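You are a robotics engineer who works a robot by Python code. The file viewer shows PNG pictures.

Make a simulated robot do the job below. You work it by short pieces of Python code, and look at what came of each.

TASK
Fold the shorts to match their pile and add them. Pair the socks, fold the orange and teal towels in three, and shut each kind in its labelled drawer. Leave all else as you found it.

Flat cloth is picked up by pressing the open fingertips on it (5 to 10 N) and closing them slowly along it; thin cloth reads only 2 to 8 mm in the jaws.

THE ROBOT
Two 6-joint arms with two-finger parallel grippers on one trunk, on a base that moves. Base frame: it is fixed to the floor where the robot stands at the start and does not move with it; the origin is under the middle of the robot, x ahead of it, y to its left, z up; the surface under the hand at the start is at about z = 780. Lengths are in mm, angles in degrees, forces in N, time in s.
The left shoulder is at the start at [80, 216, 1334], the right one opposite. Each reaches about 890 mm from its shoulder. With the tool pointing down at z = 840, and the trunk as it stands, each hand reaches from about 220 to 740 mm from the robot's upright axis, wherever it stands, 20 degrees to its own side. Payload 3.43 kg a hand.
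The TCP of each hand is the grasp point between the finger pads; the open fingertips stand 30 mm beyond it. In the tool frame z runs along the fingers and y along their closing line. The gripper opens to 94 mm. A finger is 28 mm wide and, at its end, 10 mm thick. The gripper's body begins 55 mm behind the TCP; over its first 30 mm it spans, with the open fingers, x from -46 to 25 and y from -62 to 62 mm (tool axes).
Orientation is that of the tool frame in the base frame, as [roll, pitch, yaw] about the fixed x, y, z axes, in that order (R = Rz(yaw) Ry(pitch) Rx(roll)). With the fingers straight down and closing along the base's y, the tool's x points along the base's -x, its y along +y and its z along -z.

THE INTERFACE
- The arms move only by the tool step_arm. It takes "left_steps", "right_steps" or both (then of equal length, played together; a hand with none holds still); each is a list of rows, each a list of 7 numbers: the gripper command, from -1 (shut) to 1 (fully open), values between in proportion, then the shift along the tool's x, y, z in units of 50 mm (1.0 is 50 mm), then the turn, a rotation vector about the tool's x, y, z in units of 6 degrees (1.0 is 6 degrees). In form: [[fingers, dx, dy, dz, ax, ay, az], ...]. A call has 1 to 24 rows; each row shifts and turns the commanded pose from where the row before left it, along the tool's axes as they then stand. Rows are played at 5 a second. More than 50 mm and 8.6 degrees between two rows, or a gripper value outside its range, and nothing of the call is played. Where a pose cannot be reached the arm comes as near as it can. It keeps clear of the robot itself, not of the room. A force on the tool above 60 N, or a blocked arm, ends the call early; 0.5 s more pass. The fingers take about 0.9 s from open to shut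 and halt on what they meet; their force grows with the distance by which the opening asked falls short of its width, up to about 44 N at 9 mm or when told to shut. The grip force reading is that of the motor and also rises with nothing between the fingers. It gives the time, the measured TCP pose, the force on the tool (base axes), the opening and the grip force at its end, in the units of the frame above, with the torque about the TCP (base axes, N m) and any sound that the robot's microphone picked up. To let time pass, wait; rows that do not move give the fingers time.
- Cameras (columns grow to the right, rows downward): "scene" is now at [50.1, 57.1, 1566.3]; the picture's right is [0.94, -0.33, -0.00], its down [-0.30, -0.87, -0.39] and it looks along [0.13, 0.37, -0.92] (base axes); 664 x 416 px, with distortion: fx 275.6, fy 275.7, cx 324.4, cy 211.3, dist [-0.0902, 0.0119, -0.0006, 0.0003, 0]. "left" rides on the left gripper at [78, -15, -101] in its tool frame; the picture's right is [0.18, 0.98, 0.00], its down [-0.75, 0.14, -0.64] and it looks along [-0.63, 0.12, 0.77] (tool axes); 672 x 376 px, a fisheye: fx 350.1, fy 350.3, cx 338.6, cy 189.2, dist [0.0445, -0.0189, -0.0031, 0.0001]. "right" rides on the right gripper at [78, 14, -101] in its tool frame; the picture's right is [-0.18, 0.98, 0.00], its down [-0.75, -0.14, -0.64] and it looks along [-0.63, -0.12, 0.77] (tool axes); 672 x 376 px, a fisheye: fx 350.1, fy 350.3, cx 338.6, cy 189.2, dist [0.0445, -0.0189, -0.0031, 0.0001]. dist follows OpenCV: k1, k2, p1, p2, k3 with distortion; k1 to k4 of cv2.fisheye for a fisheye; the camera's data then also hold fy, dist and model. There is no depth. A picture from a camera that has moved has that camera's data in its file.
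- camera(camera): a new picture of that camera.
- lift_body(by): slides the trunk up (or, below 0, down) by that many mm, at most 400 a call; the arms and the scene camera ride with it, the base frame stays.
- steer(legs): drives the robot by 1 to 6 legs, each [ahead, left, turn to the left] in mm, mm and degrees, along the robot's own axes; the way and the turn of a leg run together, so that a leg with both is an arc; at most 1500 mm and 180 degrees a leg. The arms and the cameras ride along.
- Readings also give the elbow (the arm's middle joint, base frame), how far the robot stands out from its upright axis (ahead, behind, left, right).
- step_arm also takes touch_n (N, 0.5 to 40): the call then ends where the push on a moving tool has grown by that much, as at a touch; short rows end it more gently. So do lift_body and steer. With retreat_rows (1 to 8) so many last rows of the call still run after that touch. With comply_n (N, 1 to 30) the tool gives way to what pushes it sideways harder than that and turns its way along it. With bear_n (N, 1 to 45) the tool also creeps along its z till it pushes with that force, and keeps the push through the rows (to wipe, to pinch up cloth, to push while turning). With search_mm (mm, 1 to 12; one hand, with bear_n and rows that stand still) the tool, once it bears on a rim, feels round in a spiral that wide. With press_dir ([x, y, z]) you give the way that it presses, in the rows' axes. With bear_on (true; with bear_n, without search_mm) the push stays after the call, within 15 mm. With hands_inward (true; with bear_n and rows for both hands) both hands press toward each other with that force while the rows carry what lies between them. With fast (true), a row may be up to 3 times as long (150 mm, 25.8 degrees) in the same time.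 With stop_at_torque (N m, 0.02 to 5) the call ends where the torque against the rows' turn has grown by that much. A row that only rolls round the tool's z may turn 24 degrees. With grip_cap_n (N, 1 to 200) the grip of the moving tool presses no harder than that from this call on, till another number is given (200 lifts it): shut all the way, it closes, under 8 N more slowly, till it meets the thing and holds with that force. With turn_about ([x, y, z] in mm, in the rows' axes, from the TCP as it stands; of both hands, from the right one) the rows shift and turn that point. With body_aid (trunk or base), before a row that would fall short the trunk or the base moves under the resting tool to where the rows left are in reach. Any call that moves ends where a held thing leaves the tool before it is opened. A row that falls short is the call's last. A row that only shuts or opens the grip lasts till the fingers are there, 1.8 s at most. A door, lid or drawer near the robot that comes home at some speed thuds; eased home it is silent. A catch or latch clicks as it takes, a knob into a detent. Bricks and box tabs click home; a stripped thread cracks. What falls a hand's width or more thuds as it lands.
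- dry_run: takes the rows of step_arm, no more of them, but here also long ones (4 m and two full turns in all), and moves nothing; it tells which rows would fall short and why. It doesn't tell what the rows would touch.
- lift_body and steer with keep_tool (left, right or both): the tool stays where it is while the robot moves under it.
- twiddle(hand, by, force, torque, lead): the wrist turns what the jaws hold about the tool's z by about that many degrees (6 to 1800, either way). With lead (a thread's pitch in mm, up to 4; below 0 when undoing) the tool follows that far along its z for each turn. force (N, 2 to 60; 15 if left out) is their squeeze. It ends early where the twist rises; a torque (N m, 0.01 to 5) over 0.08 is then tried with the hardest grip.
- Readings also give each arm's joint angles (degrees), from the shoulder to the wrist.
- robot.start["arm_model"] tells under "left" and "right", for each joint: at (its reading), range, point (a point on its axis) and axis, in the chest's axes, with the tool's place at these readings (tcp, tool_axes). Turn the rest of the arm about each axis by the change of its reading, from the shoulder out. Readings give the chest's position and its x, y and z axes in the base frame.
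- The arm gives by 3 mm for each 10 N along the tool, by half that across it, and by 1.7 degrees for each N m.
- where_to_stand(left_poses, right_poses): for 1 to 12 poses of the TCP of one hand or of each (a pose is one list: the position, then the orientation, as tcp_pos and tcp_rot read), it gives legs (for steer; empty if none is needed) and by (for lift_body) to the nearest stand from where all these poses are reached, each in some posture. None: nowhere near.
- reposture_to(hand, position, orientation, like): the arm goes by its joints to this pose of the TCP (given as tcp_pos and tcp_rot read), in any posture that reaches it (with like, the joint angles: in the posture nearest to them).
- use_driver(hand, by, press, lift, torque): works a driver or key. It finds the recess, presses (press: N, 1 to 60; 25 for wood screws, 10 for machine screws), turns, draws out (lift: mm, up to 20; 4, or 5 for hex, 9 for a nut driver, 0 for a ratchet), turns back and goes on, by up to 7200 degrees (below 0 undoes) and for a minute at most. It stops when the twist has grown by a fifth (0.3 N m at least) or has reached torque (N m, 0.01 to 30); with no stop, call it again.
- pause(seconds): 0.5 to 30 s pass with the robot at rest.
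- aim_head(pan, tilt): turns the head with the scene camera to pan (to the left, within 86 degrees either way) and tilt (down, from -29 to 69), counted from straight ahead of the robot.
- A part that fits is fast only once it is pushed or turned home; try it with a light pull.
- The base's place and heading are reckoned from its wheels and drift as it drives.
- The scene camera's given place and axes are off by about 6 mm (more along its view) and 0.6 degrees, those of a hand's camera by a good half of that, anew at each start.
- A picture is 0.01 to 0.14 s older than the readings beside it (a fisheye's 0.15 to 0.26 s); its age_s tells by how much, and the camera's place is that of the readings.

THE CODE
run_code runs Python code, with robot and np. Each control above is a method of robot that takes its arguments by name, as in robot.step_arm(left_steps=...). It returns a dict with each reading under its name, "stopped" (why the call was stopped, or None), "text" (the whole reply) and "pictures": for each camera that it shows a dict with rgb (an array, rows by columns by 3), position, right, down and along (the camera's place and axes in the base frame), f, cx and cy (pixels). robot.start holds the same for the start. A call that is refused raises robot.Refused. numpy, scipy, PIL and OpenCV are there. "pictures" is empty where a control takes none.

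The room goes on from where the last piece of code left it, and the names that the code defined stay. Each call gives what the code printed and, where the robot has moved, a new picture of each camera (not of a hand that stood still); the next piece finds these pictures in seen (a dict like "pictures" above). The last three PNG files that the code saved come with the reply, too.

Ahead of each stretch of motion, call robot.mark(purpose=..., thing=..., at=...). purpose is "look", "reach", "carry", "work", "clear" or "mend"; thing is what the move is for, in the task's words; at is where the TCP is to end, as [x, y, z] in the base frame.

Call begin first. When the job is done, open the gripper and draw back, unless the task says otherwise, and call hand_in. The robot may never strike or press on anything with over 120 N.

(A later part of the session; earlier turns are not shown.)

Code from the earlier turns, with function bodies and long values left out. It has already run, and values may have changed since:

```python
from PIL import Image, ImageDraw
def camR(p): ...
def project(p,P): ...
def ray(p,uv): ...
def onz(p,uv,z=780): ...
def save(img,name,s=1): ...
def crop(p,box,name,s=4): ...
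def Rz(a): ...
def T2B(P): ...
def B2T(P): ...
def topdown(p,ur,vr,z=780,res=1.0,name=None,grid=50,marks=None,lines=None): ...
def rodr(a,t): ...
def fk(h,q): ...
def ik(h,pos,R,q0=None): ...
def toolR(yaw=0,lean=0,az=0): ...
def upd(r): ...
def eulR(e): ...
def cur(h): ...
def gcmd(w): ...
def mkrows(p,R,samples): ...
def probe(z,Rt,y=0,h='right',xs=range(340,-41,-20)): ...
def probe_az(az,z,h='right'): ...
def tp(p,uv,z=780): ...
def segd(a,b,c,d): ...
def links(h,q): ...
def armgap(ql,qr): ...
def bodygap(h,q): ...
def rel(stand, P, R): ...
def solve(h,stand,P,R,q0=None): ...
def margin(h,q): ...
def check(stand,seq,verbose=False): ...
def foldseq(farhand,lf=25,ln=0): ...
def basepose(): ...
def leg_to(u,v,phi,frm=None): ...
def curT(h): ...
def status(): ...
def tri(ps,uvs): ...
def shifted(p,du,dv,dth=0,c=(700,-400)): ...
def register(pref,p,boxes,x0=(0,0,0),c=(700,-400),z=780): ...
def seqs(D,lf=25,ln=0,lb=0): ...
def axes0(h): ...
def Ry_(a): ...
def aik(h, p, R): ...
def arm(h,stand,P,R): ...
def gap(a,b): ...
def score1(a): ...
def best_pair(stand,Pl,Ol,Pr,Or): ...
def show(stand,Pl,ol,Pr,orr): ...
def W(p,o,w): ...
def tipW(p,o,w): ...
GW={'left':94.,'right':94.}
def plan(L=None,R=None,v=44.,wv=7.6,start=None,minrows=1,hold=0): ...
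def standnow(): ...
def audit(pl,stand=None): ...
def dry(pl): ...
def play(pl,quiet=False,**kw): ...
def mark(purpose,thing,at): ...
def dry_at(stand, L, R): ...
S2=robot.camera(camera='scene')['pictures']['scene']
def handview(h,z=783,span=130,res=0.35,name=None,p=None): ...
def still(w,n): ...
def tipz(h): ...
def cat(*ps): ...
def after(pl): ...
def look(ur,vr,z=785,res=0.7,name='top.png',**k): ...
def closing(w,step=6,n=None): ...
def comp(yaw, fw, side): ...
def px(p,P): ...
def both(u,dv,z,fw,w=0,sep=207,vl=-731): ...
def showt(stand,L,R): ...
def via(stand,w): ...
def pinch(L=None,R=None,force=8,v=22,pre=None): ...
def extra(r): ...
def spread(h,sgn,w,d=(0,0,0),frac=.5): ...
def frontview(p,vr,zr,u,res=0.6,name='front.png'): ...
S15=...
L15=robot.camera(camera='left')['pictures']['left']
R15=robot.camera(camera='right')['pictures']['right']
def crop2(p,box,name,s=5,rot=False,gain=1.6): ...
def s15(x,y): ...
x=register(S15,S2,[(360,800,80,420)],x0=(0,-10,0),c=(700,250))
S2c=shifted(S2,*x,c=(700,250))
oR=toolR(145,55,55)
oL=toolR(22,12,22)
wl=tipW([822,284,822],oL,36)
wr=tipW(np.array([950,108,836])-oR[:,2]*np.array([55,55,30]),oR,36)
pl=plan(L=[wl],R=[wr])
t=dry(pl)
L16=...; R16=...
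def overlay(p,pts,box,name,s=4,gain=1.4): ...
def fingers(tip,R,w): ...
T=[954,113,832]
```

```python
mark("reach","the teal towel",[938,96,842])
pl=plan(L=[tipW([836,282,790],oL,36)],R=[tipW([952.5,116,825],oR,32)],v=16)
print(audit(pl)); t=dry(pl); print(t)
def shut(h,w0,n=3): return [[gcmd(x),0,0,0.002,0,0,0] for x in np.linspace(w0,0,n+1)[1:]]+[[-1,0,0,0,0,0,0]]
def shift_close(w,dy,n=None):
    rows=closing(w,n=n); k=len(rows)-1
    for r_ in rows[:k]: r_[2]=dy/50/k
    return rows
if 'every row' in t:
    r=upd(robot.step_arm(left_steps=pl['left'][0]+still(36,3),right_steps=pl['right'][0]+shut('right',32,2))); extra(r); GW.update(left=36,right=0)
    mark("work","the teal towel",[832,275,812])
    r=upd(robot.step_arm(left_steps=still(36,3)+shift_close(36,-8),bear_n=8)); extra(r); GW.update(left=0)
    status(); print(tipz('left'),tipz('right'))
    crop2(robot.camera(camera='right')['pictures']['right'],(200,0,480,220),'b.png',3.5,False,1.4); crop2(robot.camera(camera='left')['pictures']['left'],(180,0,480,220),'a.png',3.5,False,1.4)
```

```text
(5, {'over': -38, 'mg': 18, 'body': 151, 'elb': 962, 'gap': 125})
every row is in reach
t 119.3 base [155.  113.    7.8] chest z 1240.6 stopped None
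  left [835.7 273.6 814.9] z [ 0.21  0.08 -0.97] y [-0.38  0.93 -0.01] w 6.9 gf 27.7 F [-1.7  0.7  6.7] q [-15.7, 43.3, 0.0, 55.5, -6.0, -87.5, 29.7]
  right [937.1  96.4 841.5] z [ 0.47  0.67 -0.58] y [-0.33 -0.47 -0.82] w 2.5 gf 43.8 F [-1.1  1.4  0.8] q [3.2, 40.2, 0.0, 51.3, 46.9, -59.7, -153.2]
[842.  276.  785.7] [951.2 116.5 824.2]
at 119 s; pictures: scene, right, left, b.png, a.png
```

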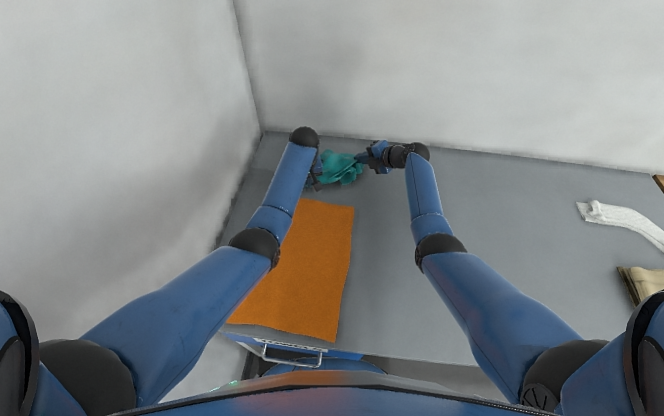

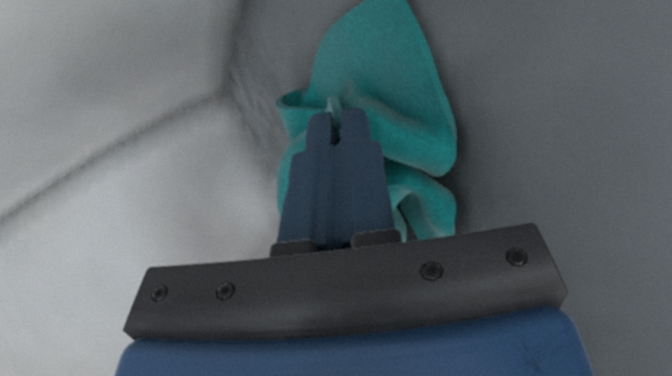

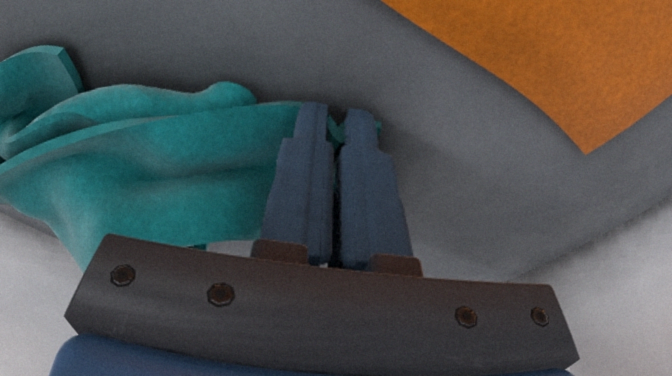

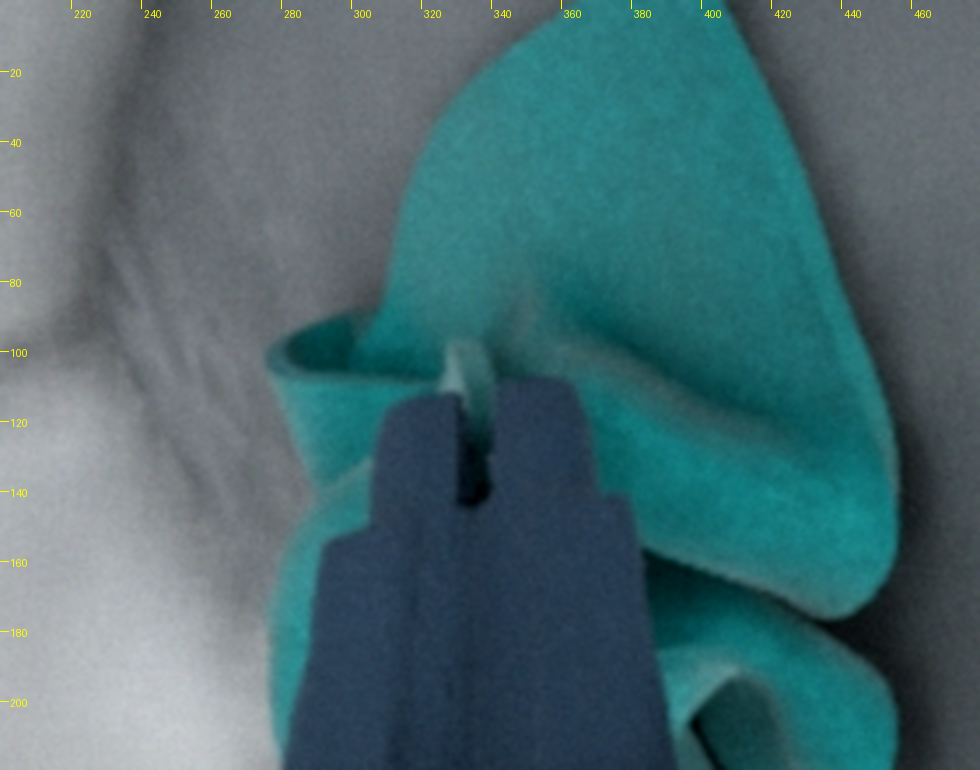

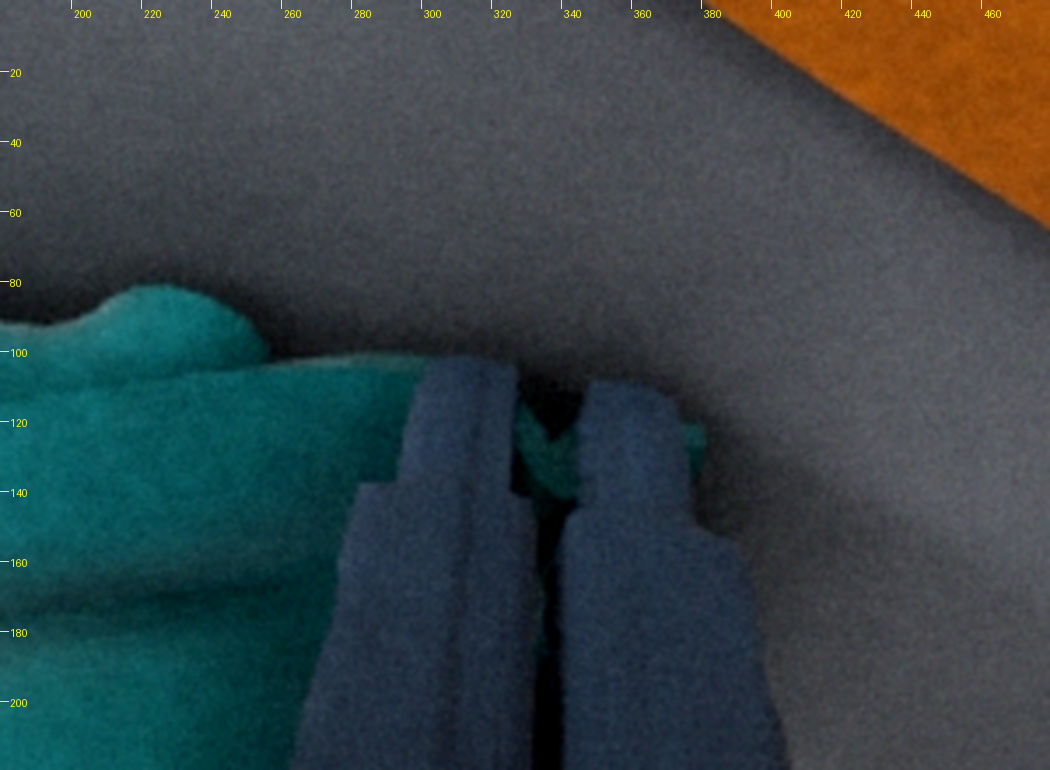

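```python
mark("work","the teal towel",[860,290,1250])
pl=plan(L=[tipW([855,283,900],(16,22,16),0),tipW([878,290,1060],(6,38,6),0),tipW([885,290,1225],(0,52,0),0)],
        R=[tipW([935,103,910],(130,52,42),0),tipW([900,90,1060],(110,50,25),0),tipW([885,86,1225],comp(90,52,12),0)],v=38)
print(audit(pl),[round(np.linalg.norm((a[0]+a[1][:,2]*30)-(b[0]+b[1][:,2]*30))) for a,b in zip(pl['left'][1],pl['right'][1])]); t=dry(pl); print(t)
if 'every row' in t:
    r=play(pl); print(tipz('left'),tipz('right'))
    S17=robot.camera(camera='scene')['pictures']['scene']; crop2(S17,(220,20,420,220),'c.png',5,False,1.4)
```

```text
(13, {'over': -52, 'mg': 6, 'body': 152, 'elb': 959, 'gap': 111}) [197, 197, 197, 197, 197, 198, 200, 201, 202, 203, 203, 204, 204]
every row is in reach
t 122.4 base [155.  113.    7.8] chest z 1240.5 stopped None
  left [ 866.1  290.9 1237.2] z [ 0.78 -0.01 -0.63] y [ 0.  1. -0.] w 6.8 gf 27.0 F [-1.1  0.2 -2.2] q [-13.1, 60.6, 0.0, 93.9, -3.9, -103.5, 2.4]
  right [ 862.9   80.4 1243. ] z [ 0.77  0.2  -0.6 ] y [-0.61 -0.   -0.79] w 2.5 gf 44.0 F [-0.8 -0.   0.4] q [-8.3, 57.4, 0.0, 104.6, -1.2, -108.9, -80.7]
[ 889.5  290.7 1218.4] [ 886.1   86.5 1225. ]
at 123 s; pictures: scene, right, left, c.png
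```

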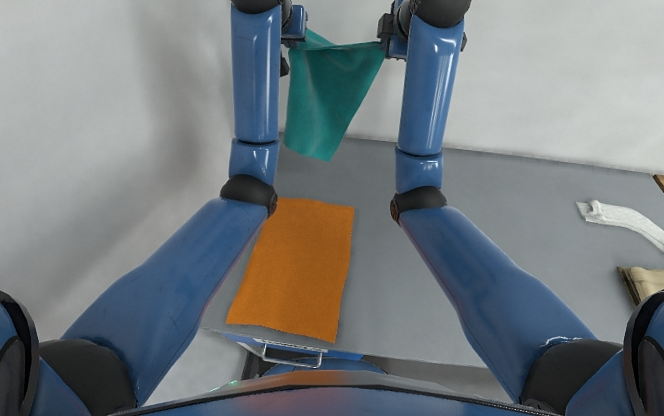

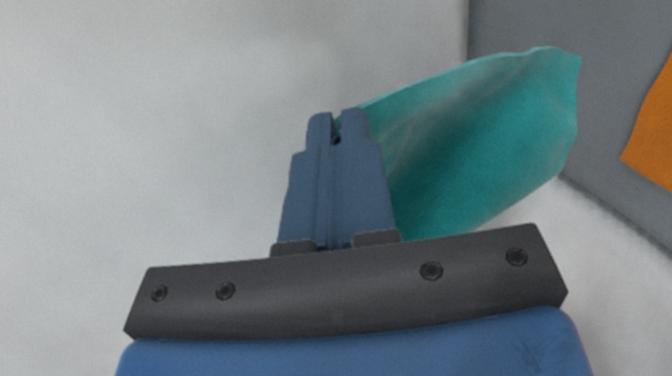

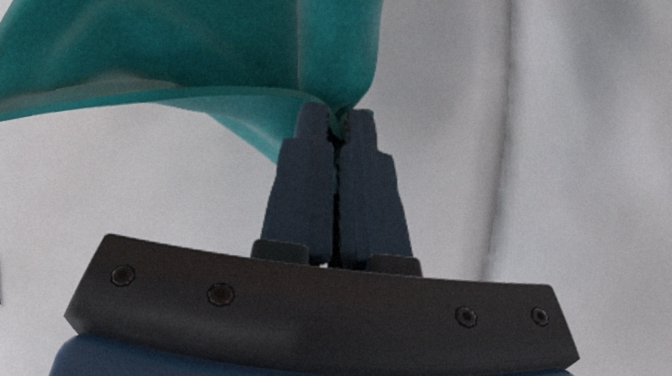

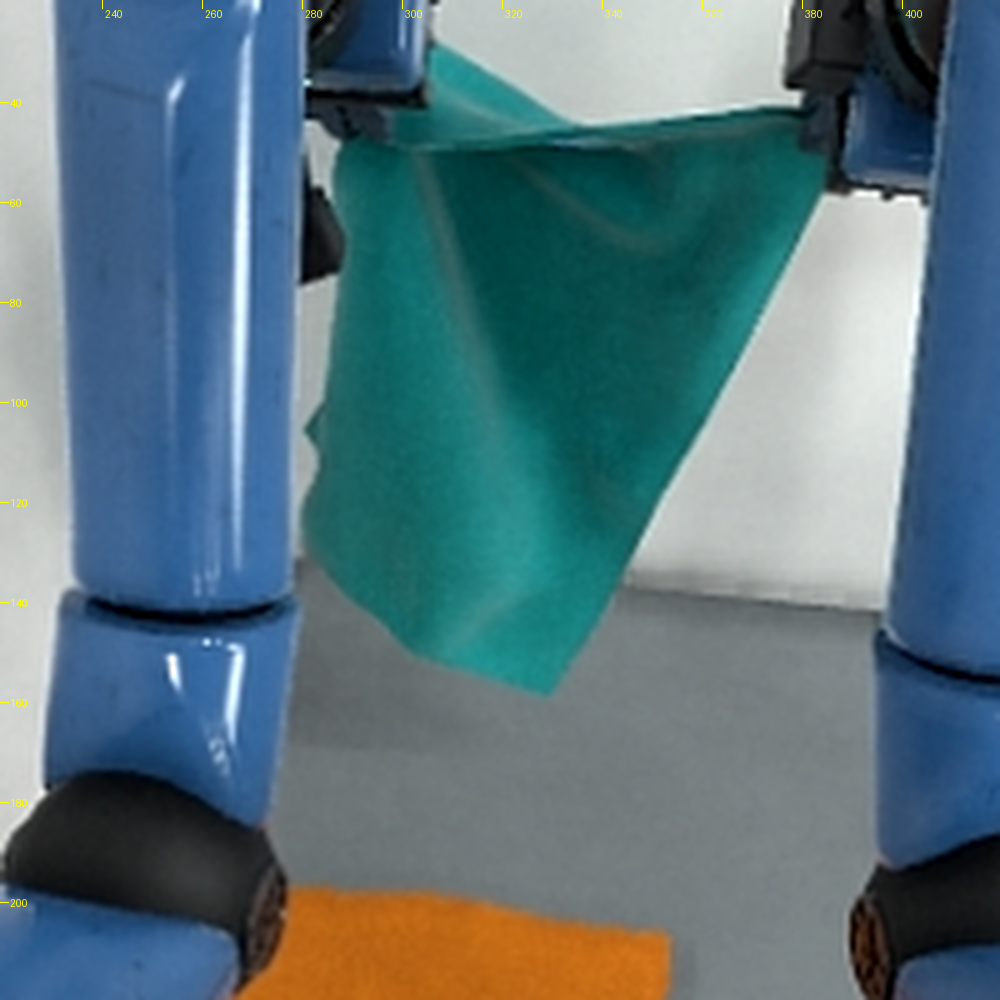

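```python
L17=robot.camera(camera='left')['pictures']['left'];R17=robot.camera(camera='right')['pictures']['right']
crop2(L17,(0,0,420,200),'a.png',3.5,True,2.0)
crop2(R17,(320,20,620,260),'b.png',4,False,1.4)
print('bottom R',tri([S17,R17],[np.array((330,158.5)),np.array((582,56))]))
for c in [(558,176),(577,131),(560,172)]: print(c,tri([S17,R17],[np.array((280,128)),np.array(c)]),tri([S17,R17],[np.array((302,149)),np.array(c)]))
```

```text
bottom R (array([874.39903304, 194.22109952, 887.58662644]), [array([0.2, 0.2]), array([-0.5,  0.5])])
(558, 176) (array([844.95887657, 317.67081022, 990.00550313]), [array([5.1, 7.1]), array([-15.,  12.])]) (array([826.16848925, 276.04239343, 979.81302516]), [array([-3.1, -5.3]), array([12.2, -7.3])])
(577, 131) (array([855.99286672, 300.71514258, 962.2490567 ]), [array([12.9, 12.7]), array([-27.7,  30. ])]) (array([846.15790848, 269.09159617, 935.5345053 ]), [array([1.7, 2.1]), array([-4.8,  3.9])])
(560, 172) (array([846.04856573, 316.47532494, 987.04453473]), [array([5.8, 7.7]), array([-16.4,  13.4])]) (array([827.92263956, 275.69053479, 975.65427981]), [array([-2.7, -4.5]), array([10.5, -6.5])])
at 127 s; pictures: a.png, b.png
```

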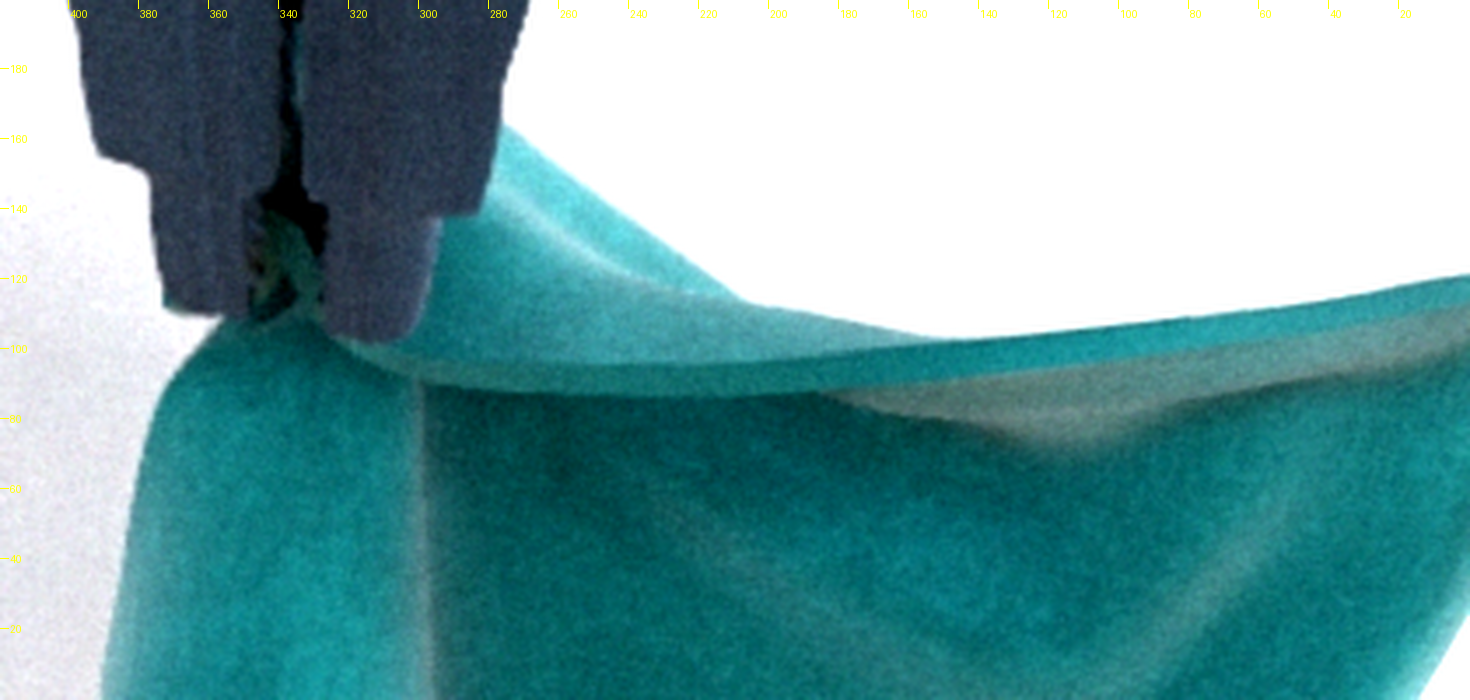

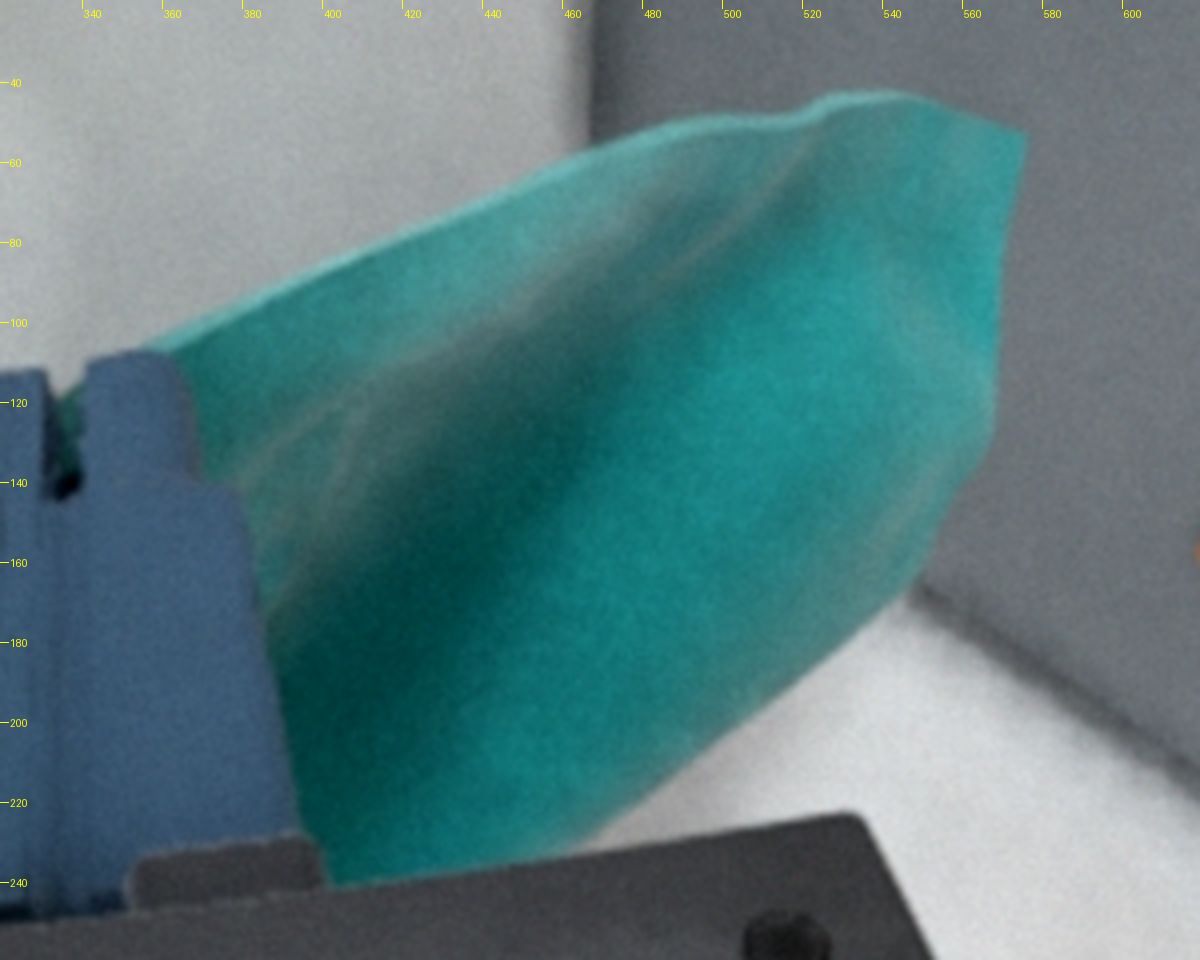

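```python
mark("carry","the teal towel",[760,-190,1243])
r=upd(robot.steer(legs=[leg_to(50,-60,0)])); extra(r); status()
tl=tipz('left');tr=tipz('right');print(tl,tr)
mark("mend","the teal towel",[690,90,1080])
p1=plan(L=[tipW([tr[0],tr[1]+150,1130],(-20,50,-20),0)],v=40)
p2=plan(L=[tipW([tr[0]-5,tr[1]+150,1125],(-25,50,-25),40)],start=after(p1),minrows=2,hold=1)
p3=plan(L=[tipW([tr[0]-55,tr[1]+235,1080],(-75,55,-55),60)],start=after(p2))
pl=cat(p1,p2,p3); print(audit(pl)); t=dry(pl); print(t)
if 'every row' in t:
    r=play(pl); upd(robot.pause(seconds=1.0))
    S18=robot.camera(camera='scene')['pictures']['scene']; crop2(S18,(240,20,440,220),'c.png',5,False,1.4)
```

```text
t 129.6 base [ 46.6 -58.5   0.2] chest z 1240.6 stopped None
  left [ 776.5   19.4 1237.7] z [ 0.77 -0.11 -0.63] y [ 0.14  0.99 -0.  ] w 6.8 gf 26.6 F [-3.  -1.9 -2.4] q [-13.2, 60.6, 0.0, 93.9, -4.0, -103.4, 2.4]
  right [ 744.9 -188.5 1242.7] z [ 0.79  0.1  -0.6 ] y [-0.61  0.08 -0.79] w 2.5 gf 44.1 F [1.  1.9 0.3] q [-8.1, 57.2, 0.0, 104.7, -0.7, -108.9, -80.4]
[ 799.7   16.2 1218.9] [ 768.6 -185.4 1224.7]
(15, {'over': -169, 'mg': 12, 'body': 169, 'elb': 984, 'gap': 92})
every row is in reach
t 133.6 base [ 46.6 -58.4   0.2] chest z 1240.6 stopped None
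  left [ 699.7   71.1 1096.7] z [ 0.47 -0.67 -0.57] y [0.88 0.38 0.28] w 58.6 gf 0.0 F [-0.7 -1.8  0. ] q [6.0, 39.2, 0.0, 103.8, 47.5, -102.7, -52.7]
  right [ 745.6 -186.9 1242.2] z [ 0.79  0.1  -0.6 ] y [-0.61  0.08 -0.79] w 2.5 gf 43.8 F [-0.2  1.3  0.3] q [-8.1, 57.2, 0.0, 104.7, -0.7, -108.9, -80.4]
at 136 s; pictures: scene, right, left, c.png
```

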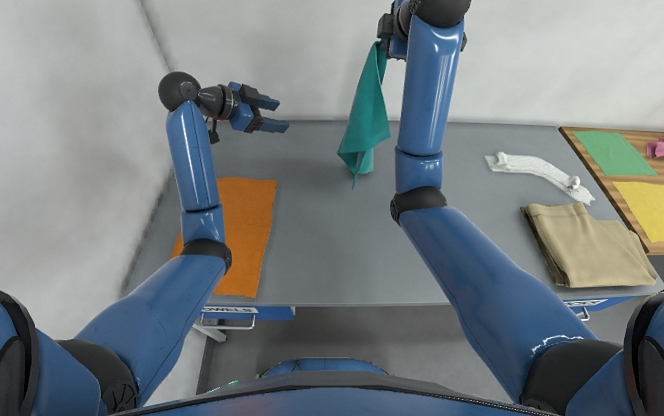

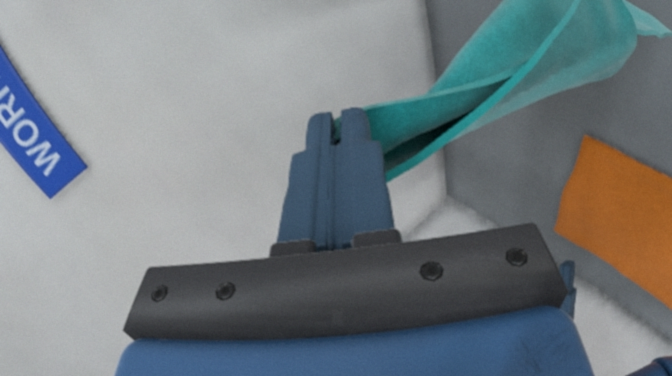

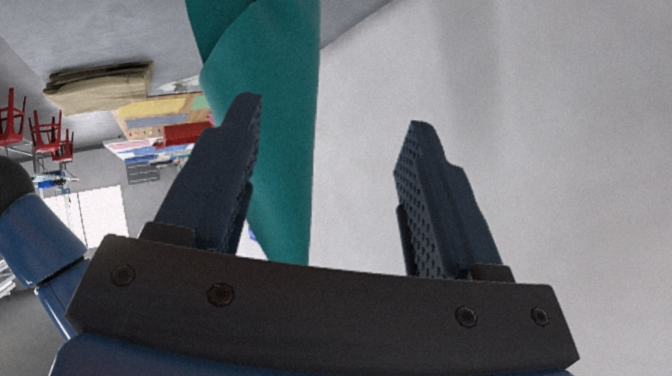

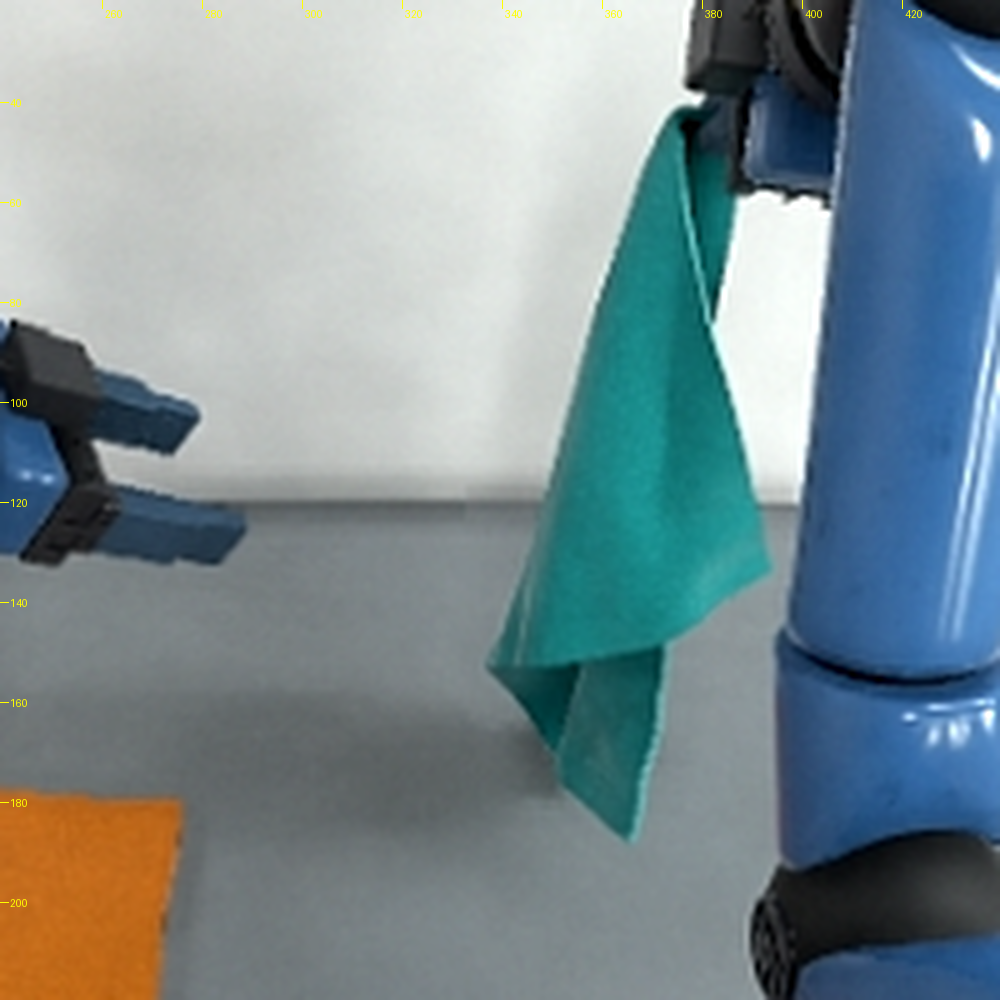

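```python
R18=robot.camera(camera='right')['pictures']['right'];L18=robot.camera(camera='left')['pictures']['left']
print('fold',tri([S18,R18],[np.array((337,152.5)),np.array((632,50))]),'D',tri([S18,R18],[np.array((365.5,187.5)),np.array((680,35))]))
P,Rr=curT('right')
mark("mend","the teal towel",P+[0,0,15])
def rollplan(h,deg,d=(0,0,0),n=None):
    P,R=curT(h); n=n or int(np.ceil(abs(deg)/8.2))+1
    st=np.ones(n);st[0]=st[-1]=.5;f=np.cumsum(st)/st.sum()
    sm=[(P+np.array(d)*x,R@Rz(np.radians(deg*x)),GW[h]) for x in f]
    return {h:(mkrows(P,R,sm),sm)}
pl=rollplan('right',160,n=10); print(audit(pl)); t=dry(pl); print(t)
if 'every row' in t:
    r=play(pl); upd(robot.pause(seconds=1.0))
    S19=robot.camera(camera='scene')['pictures']['scene']; crop2(S19,(240,20,440,220),'c.png',5,False,1.4)
```

```text
fold (array([ 715.40930509, -109.75982537,  949.2999739 ]), [array([6.2, 4.6]), array([-13.5,  16.3])]) D (array([ 655.92865104, -159.73593157,  903.01845971]), [array([-4.5, -3.2]), array([  9.6, -10.1])])
(10, {'over': -206, 'mg': 6, 'body': 211, 'elb': 1076, 'gap': 198})
every row is in reach
t 141.6 base [ 46.6 -58.4   0.2] chest z 1240.6 stopped None
  left [ 699.9   71.2 1097. ] z [ 0.47 -0.67 -0.57] y [0.88 0.38 0.28] w 58.6 gf 0.0 F [-0.7 -1.5  0.1] q [6.1, 39.2, 0.0, 103.7, 47.5, -102.7, -52.7]
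  right [ 745.2 -187.8 1243.3] z [ 0.79  0.1  -0.6 ] y [0.56 0.26 0.79] w 2.5 gf 45.0 F [-1.3 -0.6 -0.7] q [-8.0, 57.3, 0.0, 104.8, -0.7, -108.9, 79.4]
at 144 s; pictures: scene, right, c.png
```

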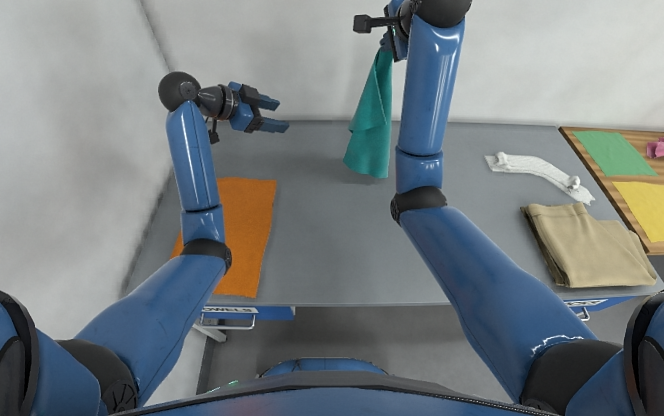

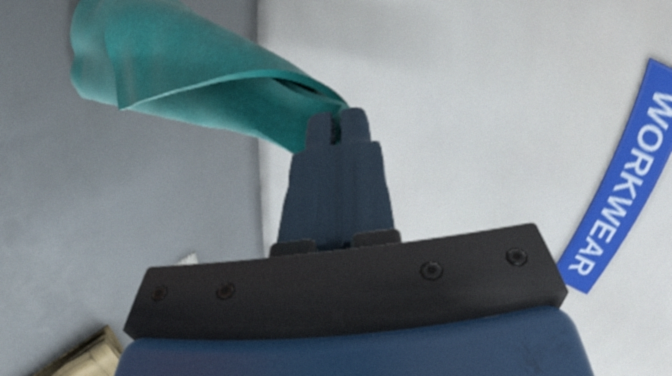

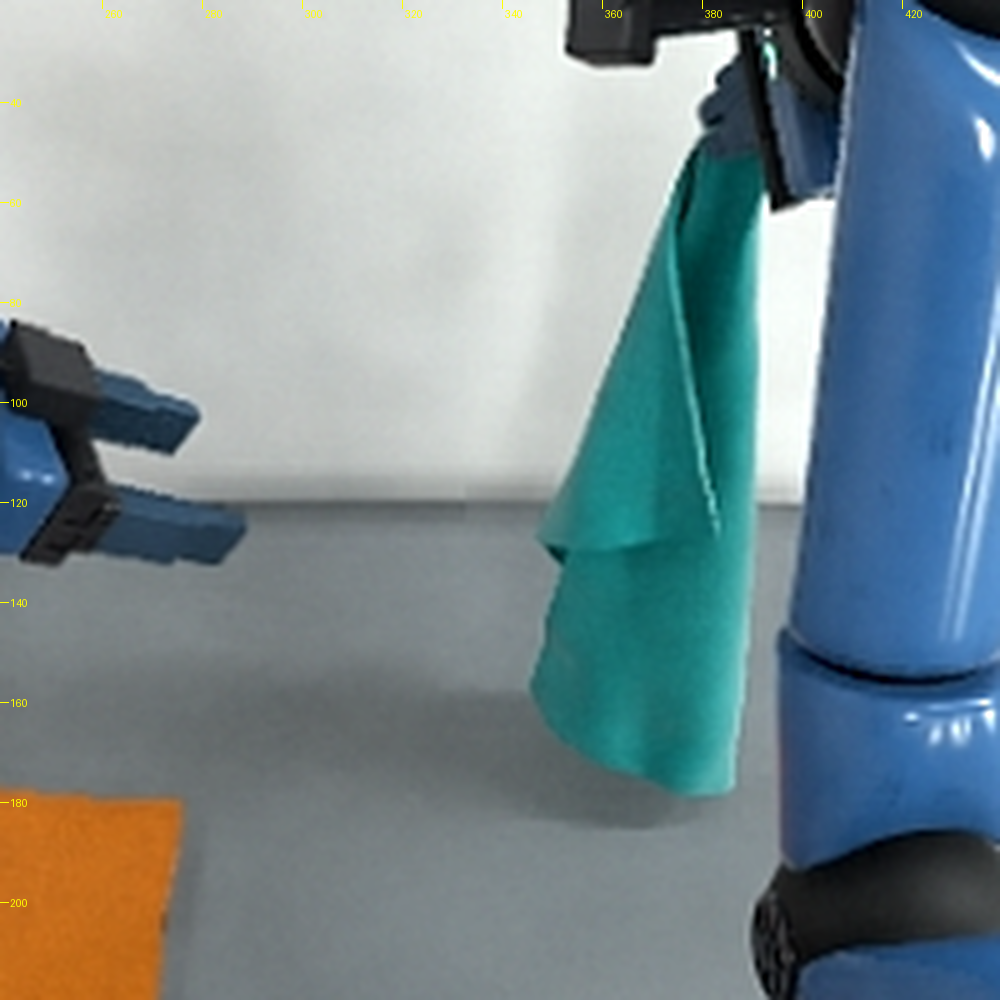

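```python
R19=robot.camera(camera='right')['pictures']['right'];L19=robot.camera(camera='left')['pictures']['left']
S19=robot.camera(camera='scene')['pictures']['scene']
print('corner',tri([S19,R19],[np.array((383,127)),np.array((120,108))]),tipz('right'))
crop2(R19,(50,0,380,170),'b.png',4.5,False,1.4)
crop2(L19,(120,0,400,280),'a.png',3.5,True,1.8)
```

```text
corner (array([ 743.79372586, -212.43707451, 1031.34651594]), [array([ 0.6, -0.2]), array([-0.6, -2. ])]) [ 769.  -184.7 1225.1]
at 146 s; pictures: b.png, a.png
```

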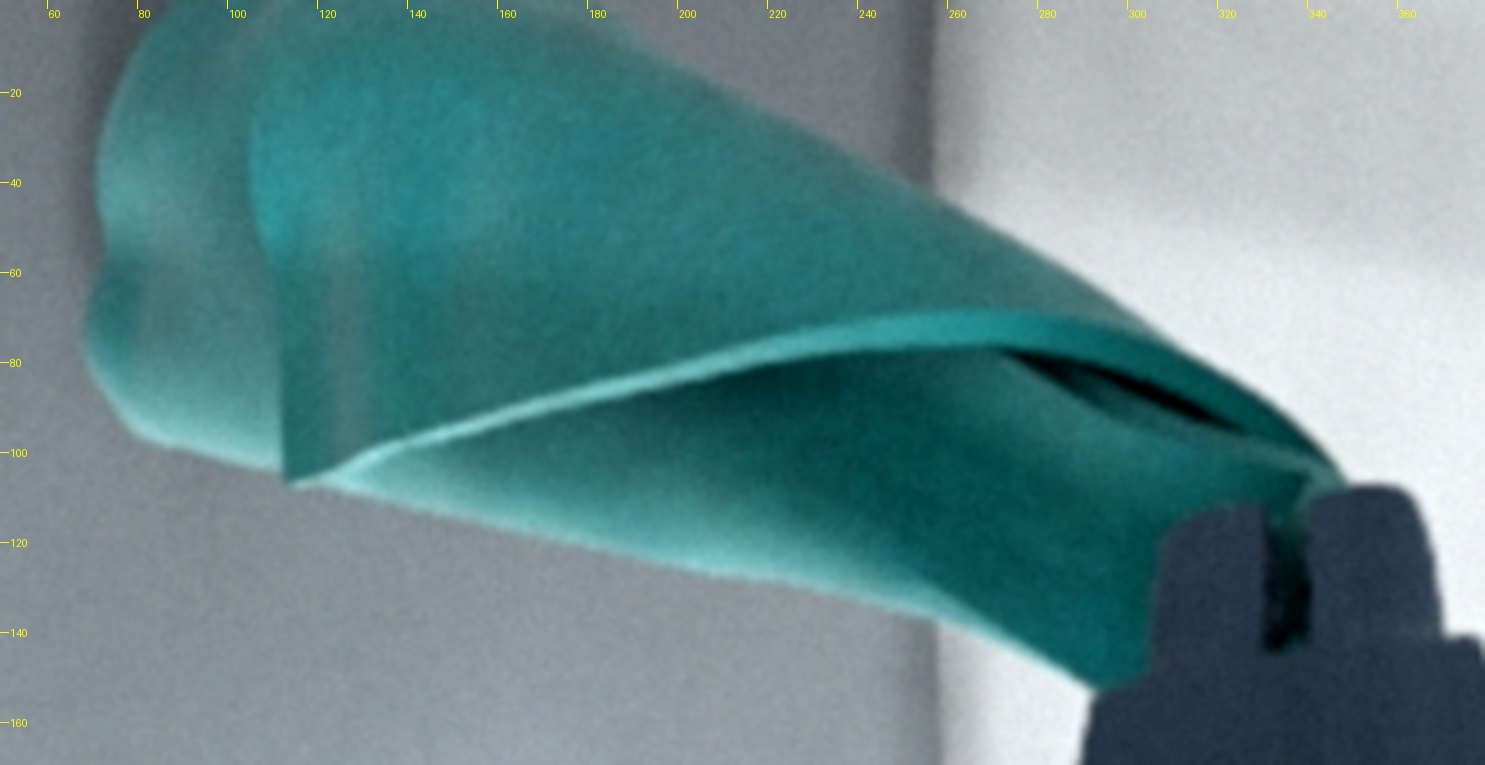

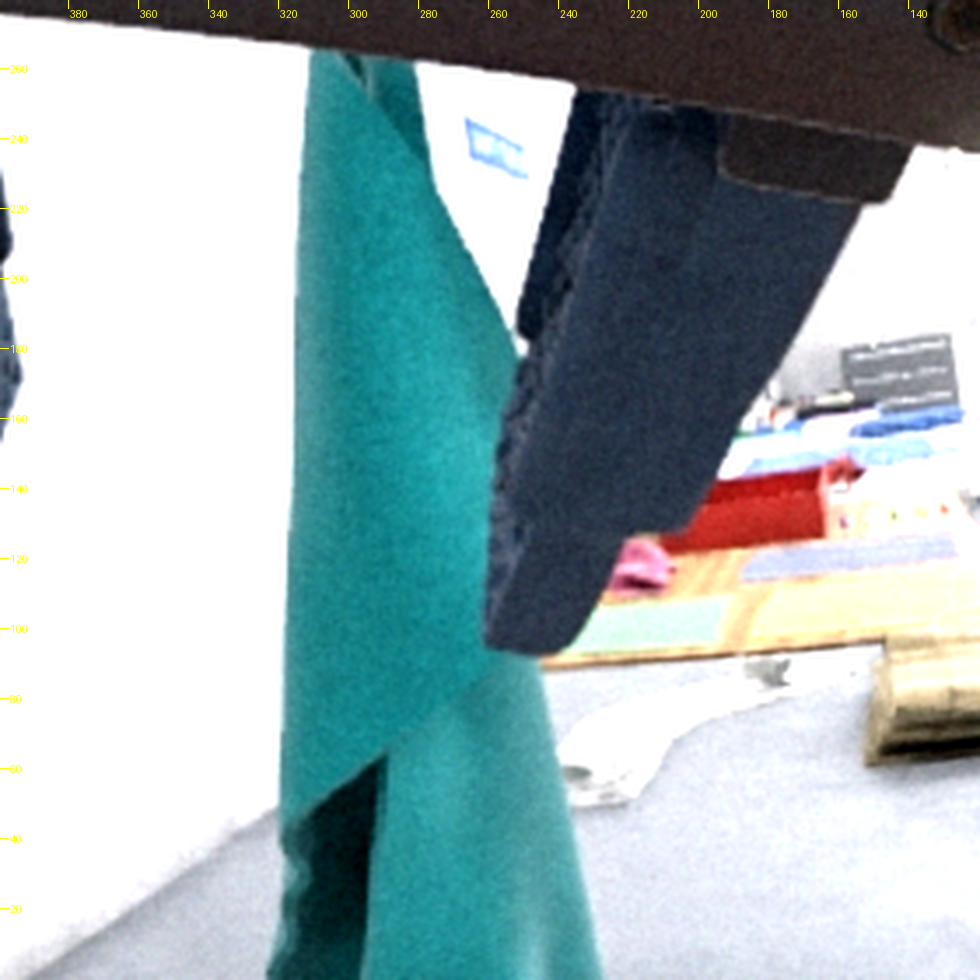

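```python
P,Rr=curT('right'); z=Rr[:,2]; ax=np.cross(z,[0,0,-1.]); ang=np.degrees(np.arccos(-z[2]))
Rv=rodr(ax,np.radians(ang-5))@Rr
st=standnow()[:3]+(1480,)
w=tipW([760,-175,1225],Rv,0); showt(st,(curT('left')+(60,)),w); print(Rv.round(2))
mark("mend","the teal towel",w[0])
r=upd(robot.lift_body(by=240,keep_tool='both')); extra(r); status()
pl=plan(R=[w]); print(audit(pl)); t=dry(pl); print(t)
if 'every row' in t:
    r=play(pl); upd(robot.pause(seconds=0.8))
    S20=robot.camera(camera='scene')['pictures']['scene']; crop2(S20,(260,80,440,260),'c.png',5,False,1.4)
    L20=robot.camera(camera='left')['pictures']['left']; crop2(L20,(120,0,400,280),'a.png',3.5,True,1.8)
```

```text
L q[6, 21, 0, 86, 47, -78, -79] over -134 mg 37 body 131 elb 1156 | R q[-9, 59, 0, 62, 0, -116, 81] over -63 mg -1 body 213 elb 1325 | gap 225
[[-0.31  0.95  0.09]
 [ 0.95  0.31  0.01]
 [-0.02  0.09 -1.  ]]
t 149.6 base [ 46.6 -58.4   0.2] chest z 1479.7 stopped None
  left [ 700.1   71.1 1095.8] z [ 0.47 -0.67 -0.57] y [0.88 0.38 0.28] w 58.6 gf 0.0 F [-1.   0.6  0.5] q [6.1, 21.1, 0.0, 86.1, 47.4, -78.1, -78.9]
  right [ 744.6 -187.4 1242. ] z [ 0.79  0.1  -0.6 ] y [0.56 0.26 0.79] w 2.5 gf 43.5 F [ 1.1  0.2 -0.5] q [-8.1, 27.5, 0.0, 105.6, -0.8, -80.0, 79.7]
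(8, {'over': -63, 'mg': -1, 'body': 135, 'elb': 1184, 'gap': 206})
every row is in reach
t 151.6 base [ 46.6 -58.4   0.2] chest z 1479.6 stopped None
  left [ 700.7   71.3 1096.1] z [ 0.47 -0.67 -0.57] y [0.88 0.38 0.28] w 58.6 gf 0.1 F [-0.3  0.5  0.3] q [6.0, 21.1, 0.0, 86.2, 47.3, -78.1, -78.8]
  right [ 758.8 -176.8 1253.9] z [ 0.16  0.02 -0.99] y [0.94 0.31 0.16] w 2.5 gf 43.9 F [-0.5 -0.8  0. ] q [-8.6, 55.9, 0.0, 68.6, 0.0, -115.3, 80.5]
at 154 s; pictures: scene, right, c.png, a.png
```

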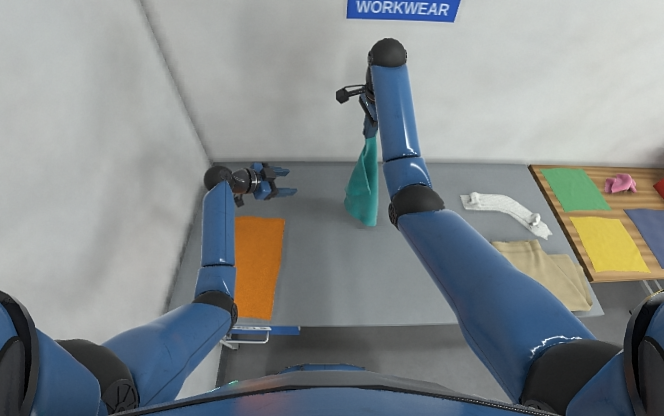

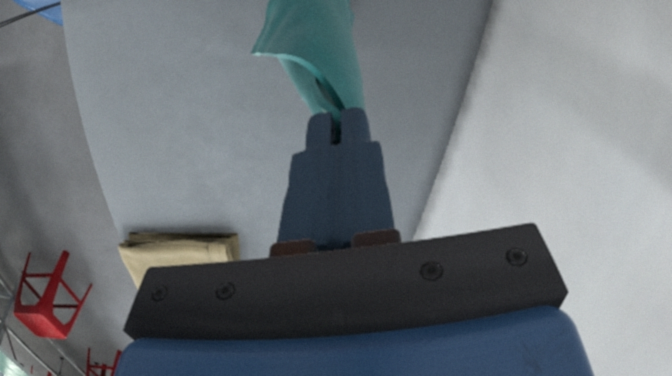

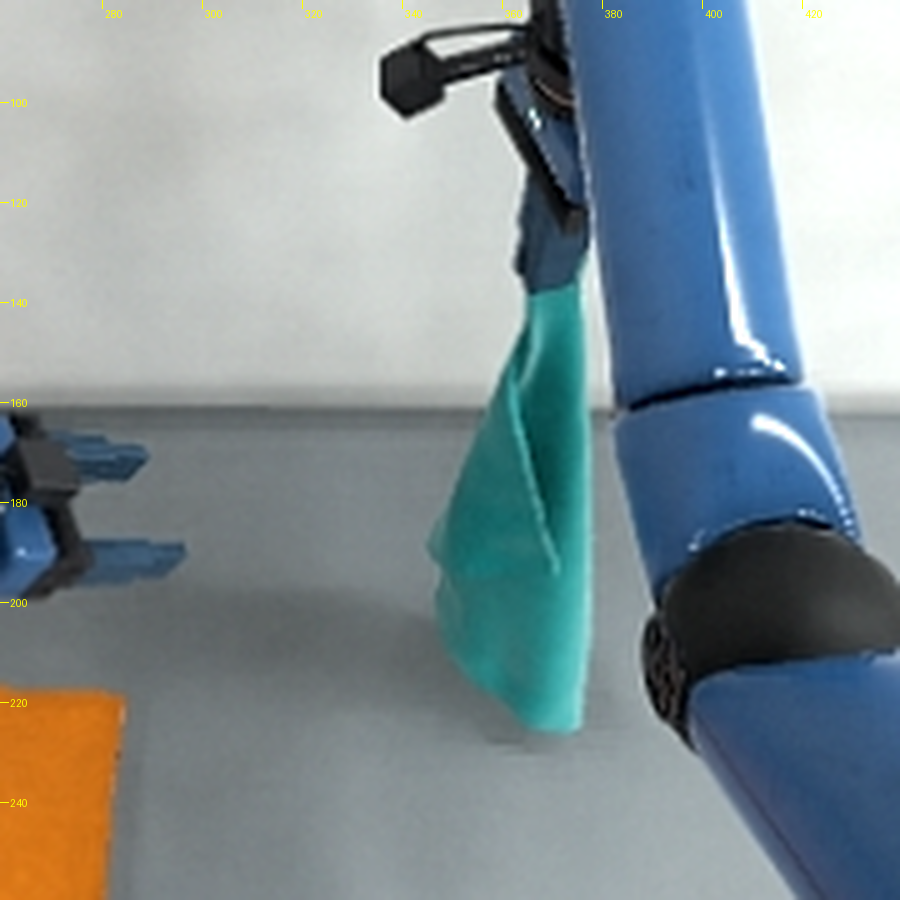

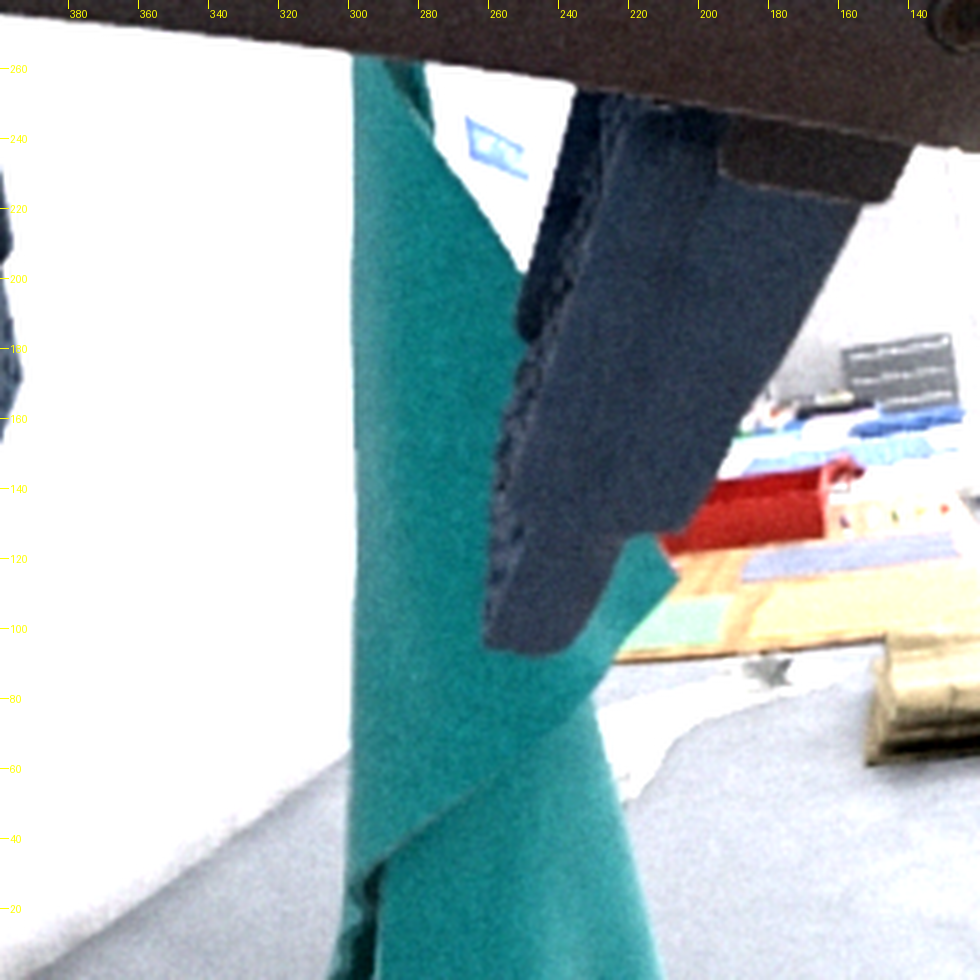

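```python
R20=robot.camera(camera='right')['pictures']['right']
A_,e=tri([S20,L20,R20],[np.array((370,194)),np.array((205.5,114)),np.array((252,52))]);print(A_,e)
def epi(p1,uv1,p2,poly):
    # point of the 3D curve seen at uv1 in p1 and along the polyline in p2
    best=None; poly=np.array(poly,float)
    for a,b in zip(poly[:-1],poly[1:]):
        for t in np.linspace(0,1,40):
            X,e=tri([p1,p2],[np.array(uv1,float),a+(b-a)*t]); s=np.abs(e).sum()
            if best is None or s<best[0]: best=(s,X)
    return best[1].round(),round(best[0],1)
print('short edge',epi(L20,(255,205),S20,[(370,194),(366,175),(362,155)]),epi(L20,(275,238),S20,[(370,194),(366,175),(362,155),(364,146)]))
print('long edge',epi(L20,(260,57),S20,[(370,194),(358,194),(348,194),(345,188)]),epi(L20,(290,34),S20,[(370,194),(358,194),(348,194),(345,188)]))
print(tipz('right'),tipz('left'))
```

```text
[ 709.74101835 -204.49924756 1022.1569848 ] [array([-0.5,  1.9]), array([9.6, 1.5]), array([-6.2,  2.9])]
short edge (array([ 734., -179., 1125.]), np.float64(0.5)) (array([ 748., -168., 1162.]), np.float64(0.3))
long edge (array([ 775., -217.,  951.]), np.float64(0.0)) (array([ 783., -139.,  953.]), np.float64(0.1))
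[ 763.4 -175.2 1224.1] [ 714.4   51.  1079.3]
at 157 s; pictures: none, as the robot has not moved
```

```python
oL=toolR(-48,58,-48)
wl=tipW(np.array([723,-131,1022])-oL[:,2]*65,oL,50)
pr=rollplan('right',75,n=9); pl=plan(L=[wl],minrows=9); pl.update(pr)
print(len(pl['left'][0]),audit(pl)); t=dry(pl); print(t)
mark("mend","the teal towel",wl[0])
if 'every row' in t and len(pl['left'][0])==9:
    r=play(pl); upd(robot.pause(seconds=0.8))
    S21=robot.camera(camera='scene')['pictures']['scene']; crop2(S21,(260,80,440,260),'c.png',5,False,1.4)
    L21=robot.camera(camera='left')['pictures']['left']; crop2(L21,(180,0,480,280),'a.png',3.5,True,1.8)
    R21=robot.camera(camera='right')['pictures']['right']
```

```text
9 (9, {'over': -76, 'mg': 0, 'body': 74, 'elb': 1136, 'gap': 146})
every row is in reach
t 158.9 base [ 46.6 -58.4   0.2] chest z 1479.6 stopped None
  left [ 668.7  -71.6 1072.1] z [ 0.57 -0.63 -0.53] y [ 0.74  0.67 -0.  ] w 50.6 gf 0.0 F [-2.6 -0.   0.3] q [-13.4, 13.3, 0.0, 91.6, 34.8, -57.6, -40.7]
  right [ 758.9 -176.6 1254.3] z [ 0.16  0.02 -0.99] y [ 0.54 -0.84  0.07] w 2.5 gf 43.8 F [-0.1 -0.1 -1.1] q [-8.7, 56.0, 0.0, 68.4, -0.1, -115.2, 155.9]
at 161 s; pictures: scene, right, left, c.png, a.png
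```

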